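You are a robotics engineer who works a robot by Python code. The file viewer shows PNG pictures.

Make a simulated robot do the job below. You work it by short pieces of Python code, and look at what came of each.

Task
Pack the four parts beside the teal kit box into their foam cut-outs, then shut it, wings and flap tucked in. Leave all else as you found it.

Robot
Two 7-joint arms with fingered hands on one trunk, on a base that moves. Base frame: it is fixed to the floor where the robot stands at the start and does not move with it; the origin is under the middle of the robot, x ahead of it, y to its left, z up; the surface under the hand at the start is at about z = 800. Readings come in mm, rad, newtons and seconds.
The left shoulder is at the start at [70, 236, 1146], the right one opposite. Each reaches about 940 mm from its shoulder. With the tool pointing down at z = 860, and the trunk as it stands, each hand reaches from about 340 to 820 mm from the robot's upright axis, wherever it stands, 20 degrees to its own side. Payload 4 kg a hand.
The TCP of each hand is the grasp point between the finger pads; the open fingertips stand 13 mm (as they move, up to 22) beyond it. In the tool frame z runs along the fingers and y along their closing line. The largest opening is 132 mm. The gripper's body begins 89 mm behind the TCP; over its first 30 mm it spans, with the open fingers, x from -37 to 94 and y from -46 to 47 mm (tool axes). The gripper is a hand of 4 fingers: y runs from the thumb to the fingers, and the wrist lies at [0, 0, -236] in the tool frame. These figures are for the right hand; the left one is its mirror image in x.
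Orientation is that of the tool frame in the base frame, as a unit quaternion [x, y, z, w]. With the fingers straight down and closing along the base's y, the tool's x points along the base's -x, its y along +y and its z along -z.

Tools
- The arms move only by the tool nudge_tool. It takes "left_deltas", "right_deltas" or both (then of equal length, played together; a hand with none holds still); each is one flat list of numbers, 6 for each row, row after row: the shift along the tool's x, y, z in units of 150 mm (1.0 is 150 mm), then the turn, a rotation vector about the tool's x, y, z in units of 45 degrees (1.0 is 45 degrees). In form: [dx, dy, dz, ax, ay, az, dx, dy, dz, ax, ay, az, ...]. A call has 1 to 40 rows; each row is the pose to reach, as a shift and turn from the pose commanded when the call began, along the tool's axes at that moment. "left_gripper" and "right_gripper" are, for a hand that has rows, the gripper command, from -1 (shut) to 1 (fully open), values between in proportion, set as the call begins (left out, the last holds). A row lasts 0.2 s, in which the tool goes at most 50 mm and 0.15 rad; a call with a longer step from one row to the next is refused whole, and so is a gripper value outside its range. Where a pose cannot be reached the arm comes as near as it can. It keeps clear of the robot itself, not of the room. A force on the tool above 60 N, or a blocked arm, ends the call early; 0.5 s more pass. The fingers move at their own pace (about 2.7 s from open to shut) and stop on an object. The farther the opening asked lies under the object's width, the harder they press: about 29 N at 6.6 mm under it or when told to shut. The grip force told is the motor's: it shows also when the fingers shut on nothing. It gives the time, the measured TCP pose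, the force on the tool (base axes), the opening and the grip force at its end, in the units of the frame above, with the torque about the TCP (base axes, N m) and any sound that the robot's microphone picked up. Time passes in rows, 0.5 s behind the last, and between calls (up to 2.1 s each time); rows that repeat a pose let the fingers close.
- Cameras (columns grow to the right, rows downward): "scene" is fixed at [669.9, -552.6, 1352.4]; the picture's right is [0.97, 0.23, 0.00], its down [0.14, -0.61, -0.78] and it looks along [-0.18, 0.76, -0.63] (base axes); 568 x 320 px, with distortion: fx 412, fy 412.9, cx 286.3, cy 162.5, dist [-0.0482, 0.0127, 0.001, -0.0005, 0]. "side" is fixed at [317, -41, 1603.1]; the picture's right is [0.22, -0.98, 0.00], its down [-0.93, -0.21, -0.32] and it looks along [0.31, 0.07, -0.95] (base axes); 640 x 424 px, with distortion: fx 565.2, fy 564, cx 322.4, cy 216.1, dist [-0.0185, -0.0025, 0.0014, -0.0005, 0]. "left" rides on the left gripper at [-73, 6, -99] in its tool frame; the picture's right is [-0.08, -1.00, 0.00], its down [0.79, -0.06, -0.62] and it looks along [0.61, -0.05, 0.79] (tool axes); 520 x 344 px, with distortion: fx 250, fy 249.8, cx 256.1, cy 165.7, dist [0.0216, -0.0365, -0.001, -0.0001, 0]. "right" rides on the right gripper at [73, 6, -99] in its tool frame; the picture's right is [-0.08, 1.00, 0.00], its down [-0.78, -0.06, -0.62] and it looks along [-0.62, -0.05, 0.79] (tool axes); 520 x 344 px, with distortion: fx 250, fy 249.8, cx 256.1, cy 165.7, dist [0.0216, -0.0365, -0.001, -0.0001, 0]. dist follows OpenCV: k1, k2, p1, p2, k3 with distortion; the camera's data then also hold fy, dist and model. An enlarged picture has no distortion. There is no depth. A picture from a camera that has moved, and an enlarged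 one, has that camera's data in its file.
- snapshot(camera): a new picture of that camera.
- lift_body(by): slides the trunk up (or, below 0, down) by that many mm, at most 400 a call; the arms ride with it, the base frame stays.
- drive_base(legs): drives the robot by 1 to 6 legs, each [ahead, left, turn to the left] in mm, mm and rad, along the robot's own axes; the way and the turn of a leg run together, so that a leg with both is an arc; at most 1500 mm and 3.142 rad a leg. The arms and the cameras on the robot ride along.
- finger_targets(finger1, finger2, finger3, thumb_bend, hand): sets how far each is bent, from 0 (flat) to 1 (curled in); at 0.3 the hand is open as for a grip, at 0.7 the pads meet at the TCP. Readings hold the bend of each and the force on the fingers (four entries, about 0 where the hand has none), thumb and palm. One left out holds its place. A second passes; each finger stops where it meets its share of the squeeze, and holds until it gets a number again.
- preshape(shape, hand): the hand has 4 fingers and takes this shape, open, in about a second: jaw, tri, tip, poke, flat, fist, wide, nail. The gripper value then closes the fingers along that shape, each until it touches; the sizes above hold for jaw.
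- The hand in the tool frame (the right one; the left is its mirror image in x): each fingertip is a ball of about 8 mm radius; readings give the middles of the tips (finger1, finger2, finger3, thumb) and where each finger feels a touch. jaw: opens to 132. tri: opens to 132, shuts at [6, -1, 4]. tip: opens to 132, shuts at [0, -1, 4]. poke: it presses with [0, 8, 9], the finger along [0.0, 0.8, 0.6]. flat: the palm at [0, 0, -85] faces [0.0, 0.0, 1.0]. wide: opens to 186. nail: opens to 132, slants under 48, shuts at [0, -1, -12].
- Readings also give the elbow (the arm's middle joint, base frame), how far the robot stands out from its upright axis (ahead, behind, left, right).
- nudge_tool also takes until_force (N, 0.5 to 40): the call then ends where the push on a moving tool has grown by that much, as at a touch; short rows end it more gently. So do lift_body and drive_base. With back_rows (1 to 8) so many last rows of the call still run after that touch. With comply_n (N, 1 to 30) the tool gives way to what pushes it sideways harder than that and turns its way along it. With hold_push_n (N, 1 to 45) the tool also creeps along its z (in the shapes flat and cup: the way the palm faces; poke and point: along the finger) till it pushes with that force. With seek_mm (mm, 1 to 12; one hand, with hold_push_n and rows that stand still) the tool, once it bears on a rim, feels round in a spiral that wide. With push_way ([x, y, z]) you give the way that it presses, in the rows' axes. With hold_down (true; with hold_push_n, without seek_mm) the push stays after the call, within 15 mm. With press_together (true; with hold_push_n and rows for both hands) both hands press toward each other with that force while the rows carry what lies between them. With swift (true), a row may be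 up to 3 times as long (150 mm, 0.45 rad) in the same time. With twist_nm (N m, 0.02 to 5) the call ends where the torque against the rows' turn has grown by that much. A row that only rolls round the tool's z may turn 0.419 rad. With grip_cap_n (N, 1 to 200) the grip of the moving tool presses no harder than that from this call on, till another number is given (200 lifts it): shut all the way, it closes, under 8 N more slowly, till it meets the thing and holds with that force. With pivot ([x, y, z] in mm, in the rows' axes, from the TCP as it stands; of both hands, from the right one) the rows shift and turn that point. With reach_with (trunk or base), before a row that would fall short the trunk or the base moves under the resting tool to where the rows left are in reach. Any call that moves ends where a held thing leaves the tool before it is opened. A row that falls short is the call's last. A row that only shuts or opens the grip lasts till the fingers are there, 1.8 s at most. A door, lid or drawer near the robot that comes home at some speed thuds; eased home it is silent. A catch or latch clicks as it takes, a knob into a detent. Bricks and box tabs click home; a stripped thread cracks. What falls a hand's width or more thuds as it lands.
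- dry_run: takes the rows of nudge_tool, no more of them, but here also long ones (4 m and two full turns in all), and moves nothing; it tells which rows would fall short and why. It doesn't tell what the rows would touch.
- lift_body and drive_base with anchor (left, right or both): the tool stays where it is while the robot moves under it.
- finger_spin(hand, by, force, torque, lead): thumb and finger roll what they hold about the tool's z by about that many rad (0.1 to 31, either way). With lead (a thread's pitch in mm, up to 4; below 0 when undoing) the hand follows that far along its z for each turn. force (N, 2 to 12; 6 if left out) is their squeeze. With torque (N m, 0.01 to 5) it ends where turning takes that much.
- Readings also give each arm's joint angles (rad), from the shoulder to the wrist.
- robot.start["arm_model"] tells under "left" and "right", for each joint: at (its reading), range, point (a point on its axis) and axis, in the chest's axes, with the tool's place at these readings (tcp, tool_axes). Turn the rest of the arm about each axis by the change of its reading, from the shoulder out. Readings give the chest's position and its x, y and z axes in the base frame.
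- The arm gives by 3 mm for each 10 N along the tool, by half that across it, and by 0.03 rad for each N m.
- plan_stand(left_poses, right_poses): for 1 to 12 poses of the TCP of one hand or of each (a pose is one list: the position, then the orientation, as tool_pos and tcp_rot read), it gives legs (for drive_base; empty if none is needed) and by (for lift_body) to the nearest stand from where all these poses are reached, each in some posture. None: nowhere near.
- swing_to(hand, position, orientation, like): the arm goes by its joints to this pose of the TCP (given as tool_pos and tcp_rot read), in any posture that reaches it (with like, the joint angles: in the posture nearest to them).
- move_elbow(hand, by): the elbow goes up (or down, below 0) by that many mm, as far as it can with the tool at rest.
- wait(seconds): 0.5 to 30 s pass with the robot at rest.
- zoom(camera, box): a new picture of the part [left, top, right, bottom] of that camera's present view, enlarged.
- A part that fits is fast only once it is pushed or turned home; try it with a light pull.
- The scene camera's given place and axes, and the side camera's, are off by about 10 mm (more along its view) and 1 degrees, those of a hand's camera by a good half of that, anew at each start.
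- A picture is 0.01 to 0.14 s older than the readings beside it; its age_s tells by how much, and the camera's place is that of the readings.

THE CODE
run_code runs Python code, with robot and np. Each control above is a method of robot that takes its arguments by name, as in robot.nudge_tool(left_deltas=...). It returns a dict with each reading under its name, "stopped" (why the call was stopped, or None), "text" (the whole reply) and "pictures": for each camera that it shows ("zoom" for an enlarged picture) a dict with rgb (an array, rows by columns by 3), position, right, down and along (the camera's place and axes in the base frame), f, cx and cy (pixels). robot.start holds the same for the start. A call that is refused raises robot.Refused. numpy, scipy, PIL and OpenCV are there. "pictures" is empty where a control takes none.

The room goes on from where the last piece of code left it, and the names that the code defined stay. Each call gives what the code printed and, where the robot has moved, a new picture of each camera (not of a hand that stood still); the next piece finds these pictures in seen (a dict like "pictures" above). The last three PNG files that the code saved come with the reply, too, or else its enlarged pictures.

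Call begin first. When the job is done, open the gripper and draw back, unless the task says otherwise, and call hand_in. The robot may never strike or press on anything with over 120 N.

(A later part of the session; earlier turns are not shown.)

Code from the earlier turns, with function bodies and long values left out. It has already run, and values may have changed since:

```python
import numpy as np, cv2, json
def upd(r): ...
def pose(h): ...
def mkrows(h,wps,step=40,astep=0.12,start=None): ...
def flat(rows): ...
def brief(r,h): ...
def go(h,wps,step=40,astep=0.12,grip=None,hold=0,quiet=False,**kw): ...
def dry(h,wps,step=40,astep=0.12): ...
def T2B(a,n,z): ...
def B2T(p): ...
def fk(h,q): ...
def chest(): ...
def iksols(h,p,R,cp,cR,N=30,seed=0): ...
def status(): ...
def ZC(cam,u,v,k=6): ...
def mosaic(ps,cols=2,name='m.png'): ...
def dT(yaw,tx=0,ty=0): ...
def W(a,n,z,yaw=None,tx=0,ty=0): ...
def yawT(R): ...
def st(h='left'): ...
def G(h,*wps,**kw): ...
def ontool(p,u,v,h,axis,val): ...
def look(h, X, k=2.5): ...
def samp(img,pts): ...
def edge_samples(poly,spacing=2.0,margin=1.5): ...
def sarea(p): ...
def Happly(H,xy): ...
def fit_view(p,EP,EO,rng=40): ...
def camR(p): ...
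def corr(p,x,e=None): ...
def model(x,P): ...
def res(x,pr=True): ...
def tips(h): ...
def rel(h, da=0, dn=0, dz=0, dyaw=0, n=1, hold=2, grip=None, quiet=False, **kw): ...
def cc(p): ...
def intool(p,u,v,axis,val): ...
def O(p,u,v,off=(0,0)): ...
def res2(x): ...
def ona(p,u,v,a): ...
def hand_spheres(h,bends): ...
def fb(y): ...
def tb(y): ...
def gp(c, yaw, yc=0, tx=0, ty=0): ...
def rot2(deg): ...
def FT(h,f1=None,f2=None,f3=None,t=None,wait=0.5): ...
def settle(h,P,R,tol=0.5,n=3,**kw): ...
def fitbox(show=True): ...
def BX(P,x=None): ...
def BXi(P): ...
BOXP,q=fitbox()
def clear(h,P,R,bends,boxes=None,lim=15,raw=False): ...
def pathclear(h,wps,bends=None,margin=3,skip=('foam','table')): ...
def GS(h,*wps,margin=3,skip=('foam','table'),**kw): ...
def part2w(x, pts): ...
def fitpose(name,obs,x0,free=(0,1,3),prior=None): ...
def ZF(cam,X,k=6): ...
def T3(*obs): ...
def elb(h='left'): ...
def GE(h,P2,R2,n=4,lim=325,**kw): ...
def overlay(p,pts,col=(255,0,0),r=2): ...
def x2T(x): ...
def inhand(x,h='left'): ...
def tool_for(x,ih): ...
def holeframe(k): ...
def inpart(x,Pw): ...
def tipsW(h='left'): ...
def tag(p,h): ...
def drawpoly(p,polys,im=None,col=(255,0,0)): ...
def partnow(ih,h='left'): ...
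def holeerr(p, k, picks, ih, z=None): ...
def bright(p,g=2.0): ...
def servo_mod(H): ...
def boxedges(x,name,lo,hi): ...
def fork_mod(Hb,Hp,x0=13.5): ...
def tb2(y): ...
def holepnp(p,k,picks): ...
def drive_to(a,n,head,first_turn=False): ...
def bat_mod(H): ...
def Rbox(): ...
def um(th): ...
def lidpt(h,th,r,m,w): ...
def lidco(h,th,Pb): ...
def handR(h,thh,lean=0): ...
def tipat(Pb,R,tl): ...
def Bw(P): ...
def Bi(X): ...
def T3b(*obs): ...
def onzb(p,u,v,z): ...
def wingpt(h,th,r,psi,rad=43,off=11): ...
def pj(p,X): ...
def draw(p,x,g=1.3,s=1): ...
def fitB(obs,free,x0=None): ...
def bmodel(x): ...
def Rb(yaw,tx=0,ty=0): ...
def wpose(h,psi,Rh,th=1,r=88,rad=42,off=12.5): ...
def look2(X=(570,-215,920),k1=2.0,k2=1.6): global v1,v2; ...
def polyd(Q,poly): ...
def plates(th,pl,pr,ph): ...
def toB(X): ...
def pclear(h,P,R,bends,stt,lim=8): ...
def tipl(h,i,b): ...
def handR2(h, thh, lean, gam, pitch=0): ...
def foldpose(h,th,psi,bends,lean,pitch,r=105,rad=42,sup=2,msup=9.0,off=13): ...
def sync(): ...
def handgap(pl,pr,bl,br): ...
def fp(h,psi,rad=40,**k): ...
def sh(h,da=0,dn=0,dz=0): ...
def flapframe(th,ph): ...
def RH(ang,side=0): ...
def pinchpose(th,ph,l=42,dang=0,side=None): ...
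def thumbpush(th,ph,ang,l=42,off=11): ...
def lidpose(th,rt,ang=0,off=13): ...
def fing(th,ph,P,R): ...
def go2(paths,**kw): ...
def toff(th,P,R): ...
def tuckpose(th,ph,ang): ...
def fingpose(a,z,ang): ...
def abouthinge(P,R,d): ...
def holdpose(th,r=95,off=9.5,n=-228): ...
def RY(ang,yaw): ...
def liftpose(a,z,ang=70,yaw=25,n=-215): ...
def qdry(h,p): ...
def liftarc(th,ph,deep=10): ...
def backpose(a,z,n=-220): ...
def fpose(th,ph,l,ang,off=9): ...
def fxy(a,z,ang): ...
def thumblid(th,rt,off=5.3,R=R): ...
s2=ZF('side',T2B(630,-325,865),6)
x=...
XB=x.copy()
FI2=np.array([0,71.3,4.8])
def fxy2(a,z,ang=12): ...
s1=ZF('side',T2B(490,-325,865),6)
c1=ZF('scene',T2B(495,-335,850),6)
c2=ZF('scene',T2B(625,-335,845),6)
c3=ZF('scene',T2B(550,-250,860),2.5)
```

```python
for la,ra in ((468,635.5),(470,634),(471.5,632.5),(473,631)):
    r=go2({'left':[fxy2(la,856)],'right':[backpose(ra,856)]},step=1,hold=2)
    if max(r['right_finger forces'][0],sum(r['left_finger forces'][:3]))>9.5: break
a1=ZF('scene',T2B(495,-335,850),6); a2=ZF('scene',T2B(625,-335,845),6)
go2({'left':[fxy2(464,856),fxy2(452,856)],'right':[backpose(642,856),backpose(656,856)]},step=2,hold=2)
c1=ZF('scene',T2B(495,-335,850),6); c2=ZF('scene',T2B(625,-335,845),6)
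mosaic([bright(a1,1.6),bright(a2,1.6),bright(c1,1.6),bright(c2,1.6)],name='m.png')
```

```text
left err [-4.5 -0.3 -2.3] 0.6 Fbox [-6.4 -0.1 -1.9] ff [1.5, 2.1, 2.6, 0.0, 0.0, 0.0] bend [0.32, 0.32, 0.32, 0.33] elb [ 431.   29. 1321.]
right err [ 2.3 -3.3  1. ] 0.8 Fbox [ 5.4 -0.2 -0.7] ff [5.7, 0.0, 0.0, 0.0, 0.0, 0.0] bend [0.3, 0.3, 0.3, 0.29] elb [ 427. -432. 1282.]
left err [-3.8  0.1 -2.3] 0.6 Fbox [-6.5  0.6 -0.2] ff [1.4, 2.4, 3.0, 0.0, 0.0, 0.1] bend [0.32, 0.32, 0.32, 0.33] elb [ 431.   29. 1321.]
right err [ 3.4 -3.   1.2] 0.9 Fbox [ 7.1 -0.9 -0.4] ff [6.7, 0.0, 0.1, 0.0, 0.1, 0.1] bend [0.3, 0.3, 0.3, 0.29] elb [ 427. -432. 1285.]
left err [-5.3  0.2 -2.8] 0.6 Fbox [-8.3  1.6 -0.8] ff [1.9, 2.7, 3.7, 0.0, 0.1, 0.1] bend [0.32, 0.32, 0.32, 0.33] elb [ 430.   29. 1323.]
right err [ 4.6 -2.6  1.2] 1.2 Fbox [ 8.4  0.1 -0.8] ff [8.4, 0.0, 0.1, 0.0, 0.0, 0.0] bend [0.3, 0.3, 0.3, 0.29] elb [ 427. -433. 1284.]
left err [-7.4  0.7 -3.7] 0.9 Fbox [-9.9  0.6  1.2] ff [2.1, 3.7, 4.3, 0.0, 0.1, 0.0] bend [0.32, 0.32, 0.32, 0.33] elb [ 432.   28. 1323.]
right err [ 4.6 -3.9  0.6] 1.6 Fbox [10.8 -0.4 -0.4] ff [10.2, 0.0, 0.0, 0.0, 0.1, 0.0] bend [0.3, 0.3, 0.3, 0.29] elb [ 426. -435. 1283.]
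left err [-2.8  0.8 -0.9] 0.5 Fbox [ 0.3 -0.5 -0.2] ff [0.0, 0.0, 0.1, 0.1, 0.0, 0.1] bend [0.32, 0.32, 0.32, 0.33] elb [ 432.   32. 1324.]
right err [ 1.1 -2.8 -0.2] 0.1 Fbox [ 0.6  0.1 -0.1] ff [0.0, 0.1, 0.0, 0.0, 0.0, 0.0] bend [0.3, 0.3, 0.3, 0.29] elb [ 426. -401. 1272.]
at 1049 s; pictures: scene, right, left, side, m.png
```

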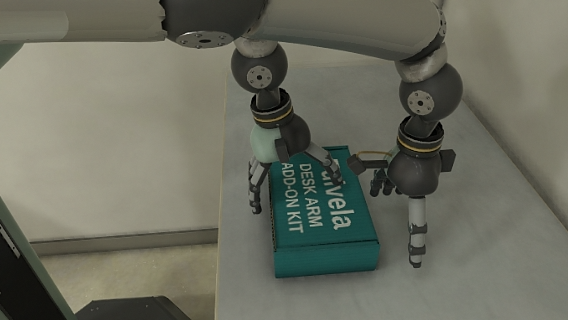

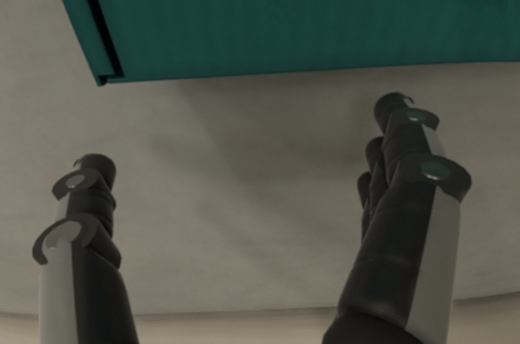

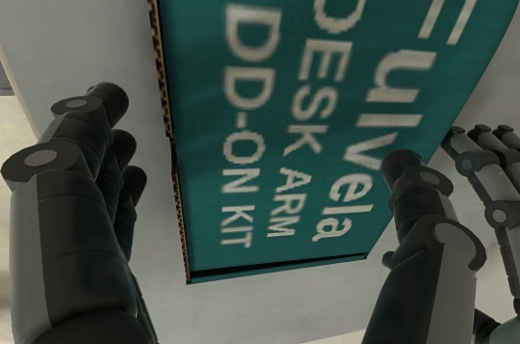

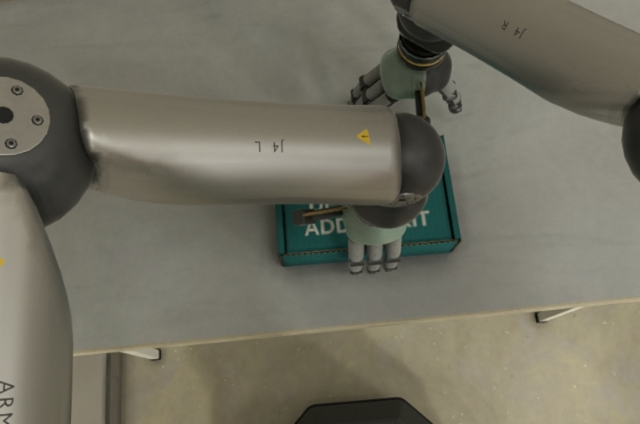

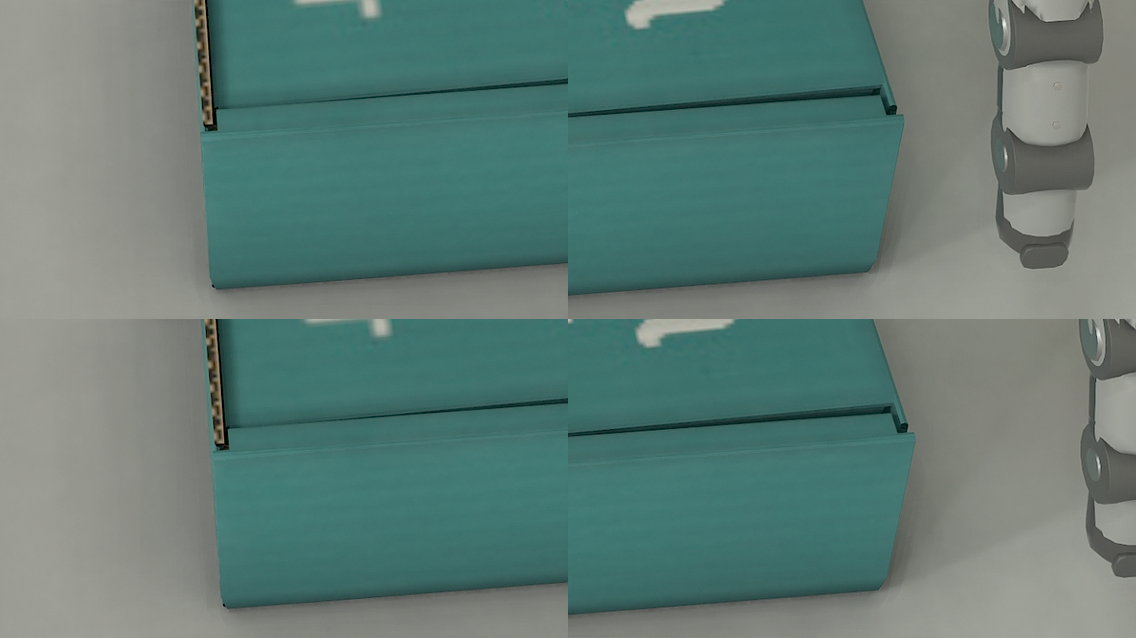

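```python
go2({'left':[fxy2(445,900),fxy2(440,980),(np.array(T2B(470,-40,1020)),RH(0,0))]},step=20,hold=0,grips={'left':1.0})
go2({'right':[backpose(662,940,-235),backpose(640,1020,-350),(np.array(T2B(400,-520,1040)),dT(0))]},step=22,hold=2,grips={'right':1.0})
r=robot.wait(seconds=15); upd(r); status()
s1=ZF('side',T2B(550,-217,865),3); s2=ZF('side',T2B(490,-325,865),6); c1=ZF('scene',T2B(555,-250,850),2.8); c2=ZF('scene',T2B(495,-335,850),6)
hl=look('left',Bw([550,-217,850]),2)
mosaic([bright(s1,1.4),bright(s2,1.5),bright(c1,1.5),bright(c2,1.6),bright(hl,1.4)],name='m.png')
```

```text
left err [-3.3  0.7 -2.6] 0.1 Fbox [ 0.4 -0.8  0.4] ff [0.1, 0.1, 0.1, 0.0, 0.0, 0.1] bend [0.3, 0.3, 0.3, 0.31] elb [ 357.  213. 1411.]
right err [ 2.8 -1.9 -0.5] 0.2 Fbox [-0.4 -0.6  1.3] ff [0.0, 0.0, 0.0, 0.0, 0.1, 0.1] bend [0.3, 0.3, 0.3, 0.29] elb [ 221. -743. 1394.]
base [75.4, -191.1, 0.305] T [  12.657 -205.047    0.   ] chest [78.1, -190.6, 1294.1] out [541.0, 288.0, 498.0, 614.0]
left tcpT [ 466.659  -40.066 1016.9  ] elbowT [ 359.352  215.081 1409.7  ] q [2.019, 0.646, -2.011, 2.101, -1.257, 0.222, -0.14]
right tcpT [ 402.832 -521.927 1039.6  ] elbowT [ 220.808 -742.998 1393.8  ] q [2.264, 1.115, -2.178, 2.313, -1.398, 0.225, 1.119]
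at 1075 s; pictures: scene, right, left, side, m.png
```

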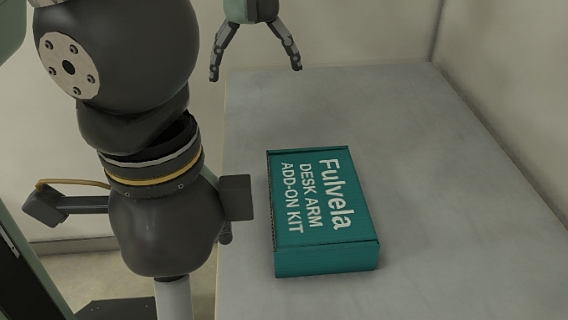

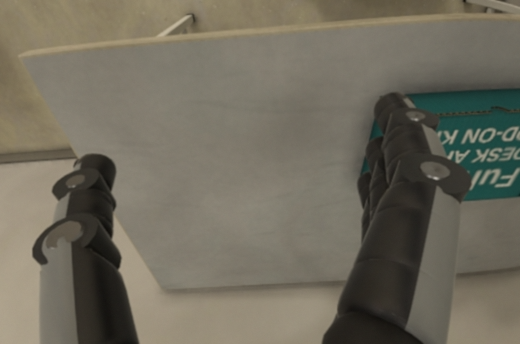

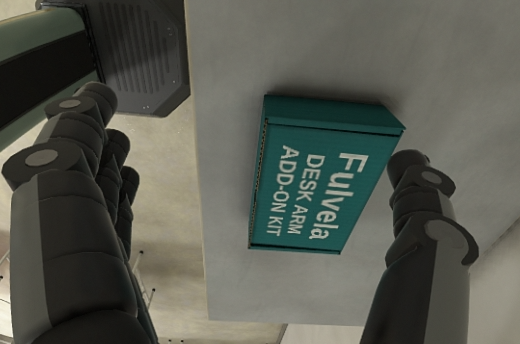

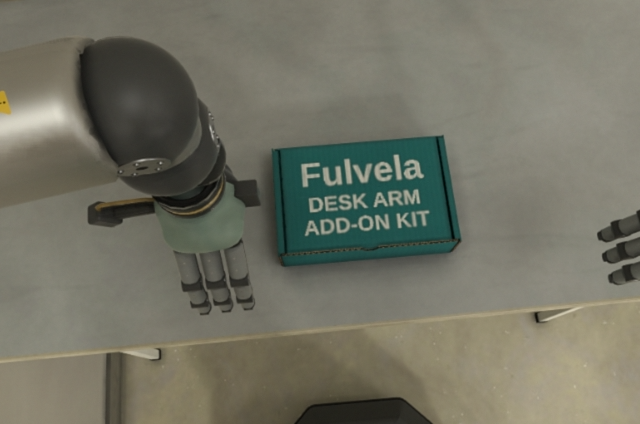

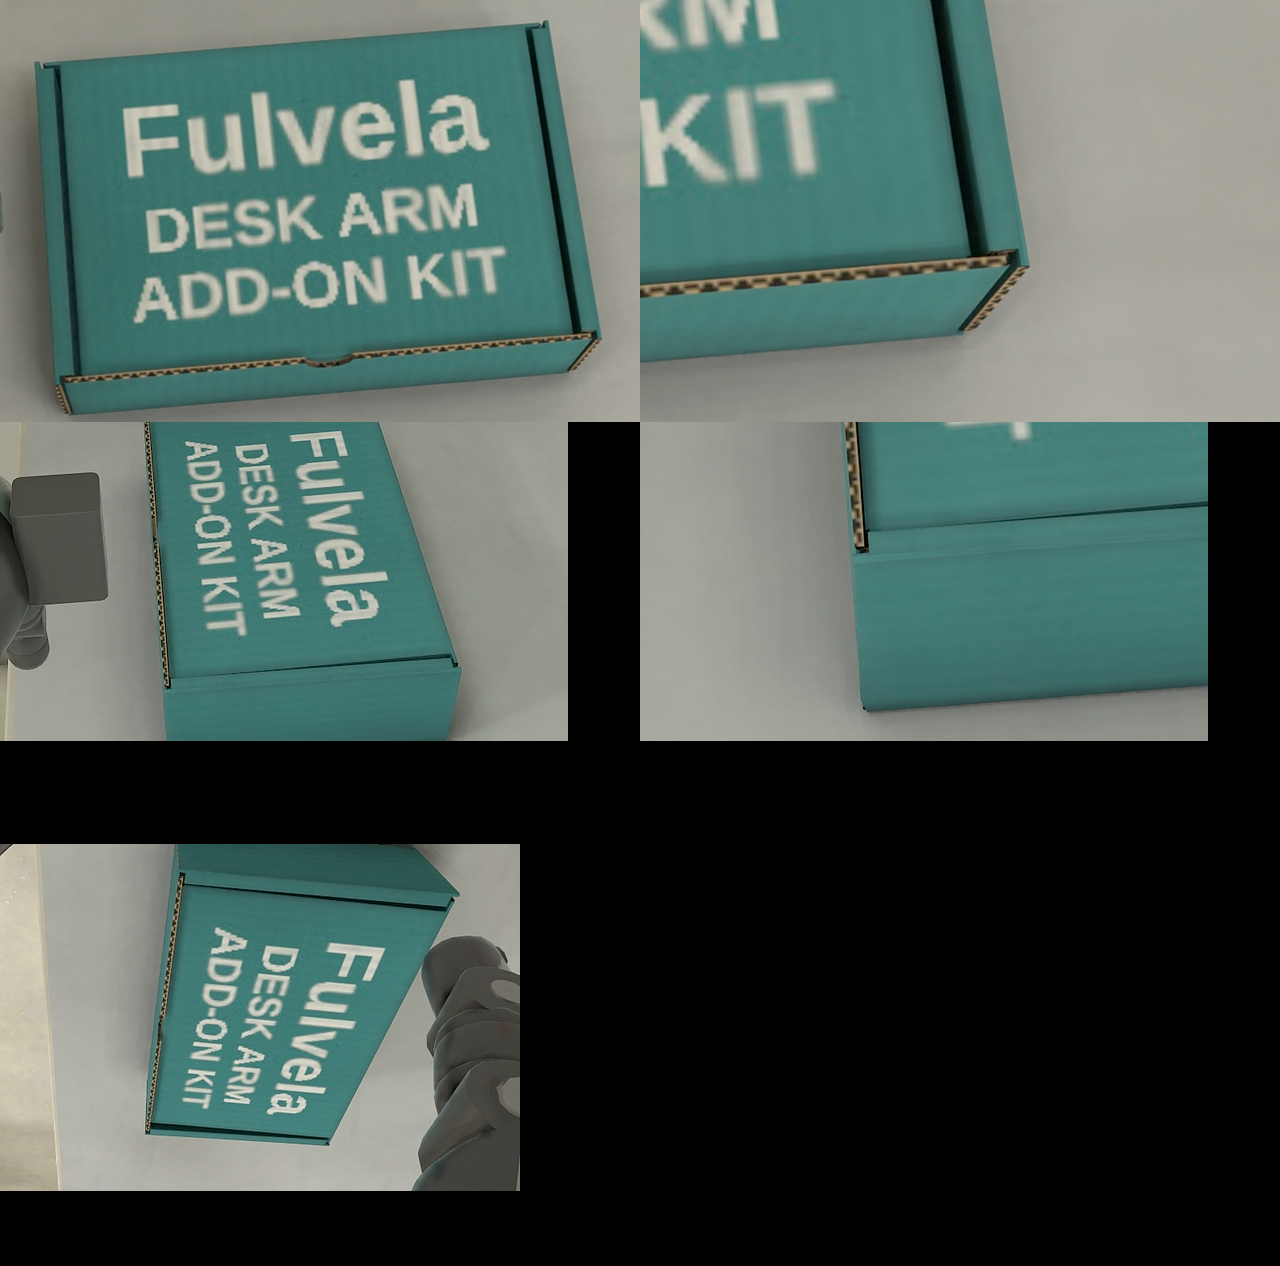

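Request:
hand_in()

```text
Handed in.
```

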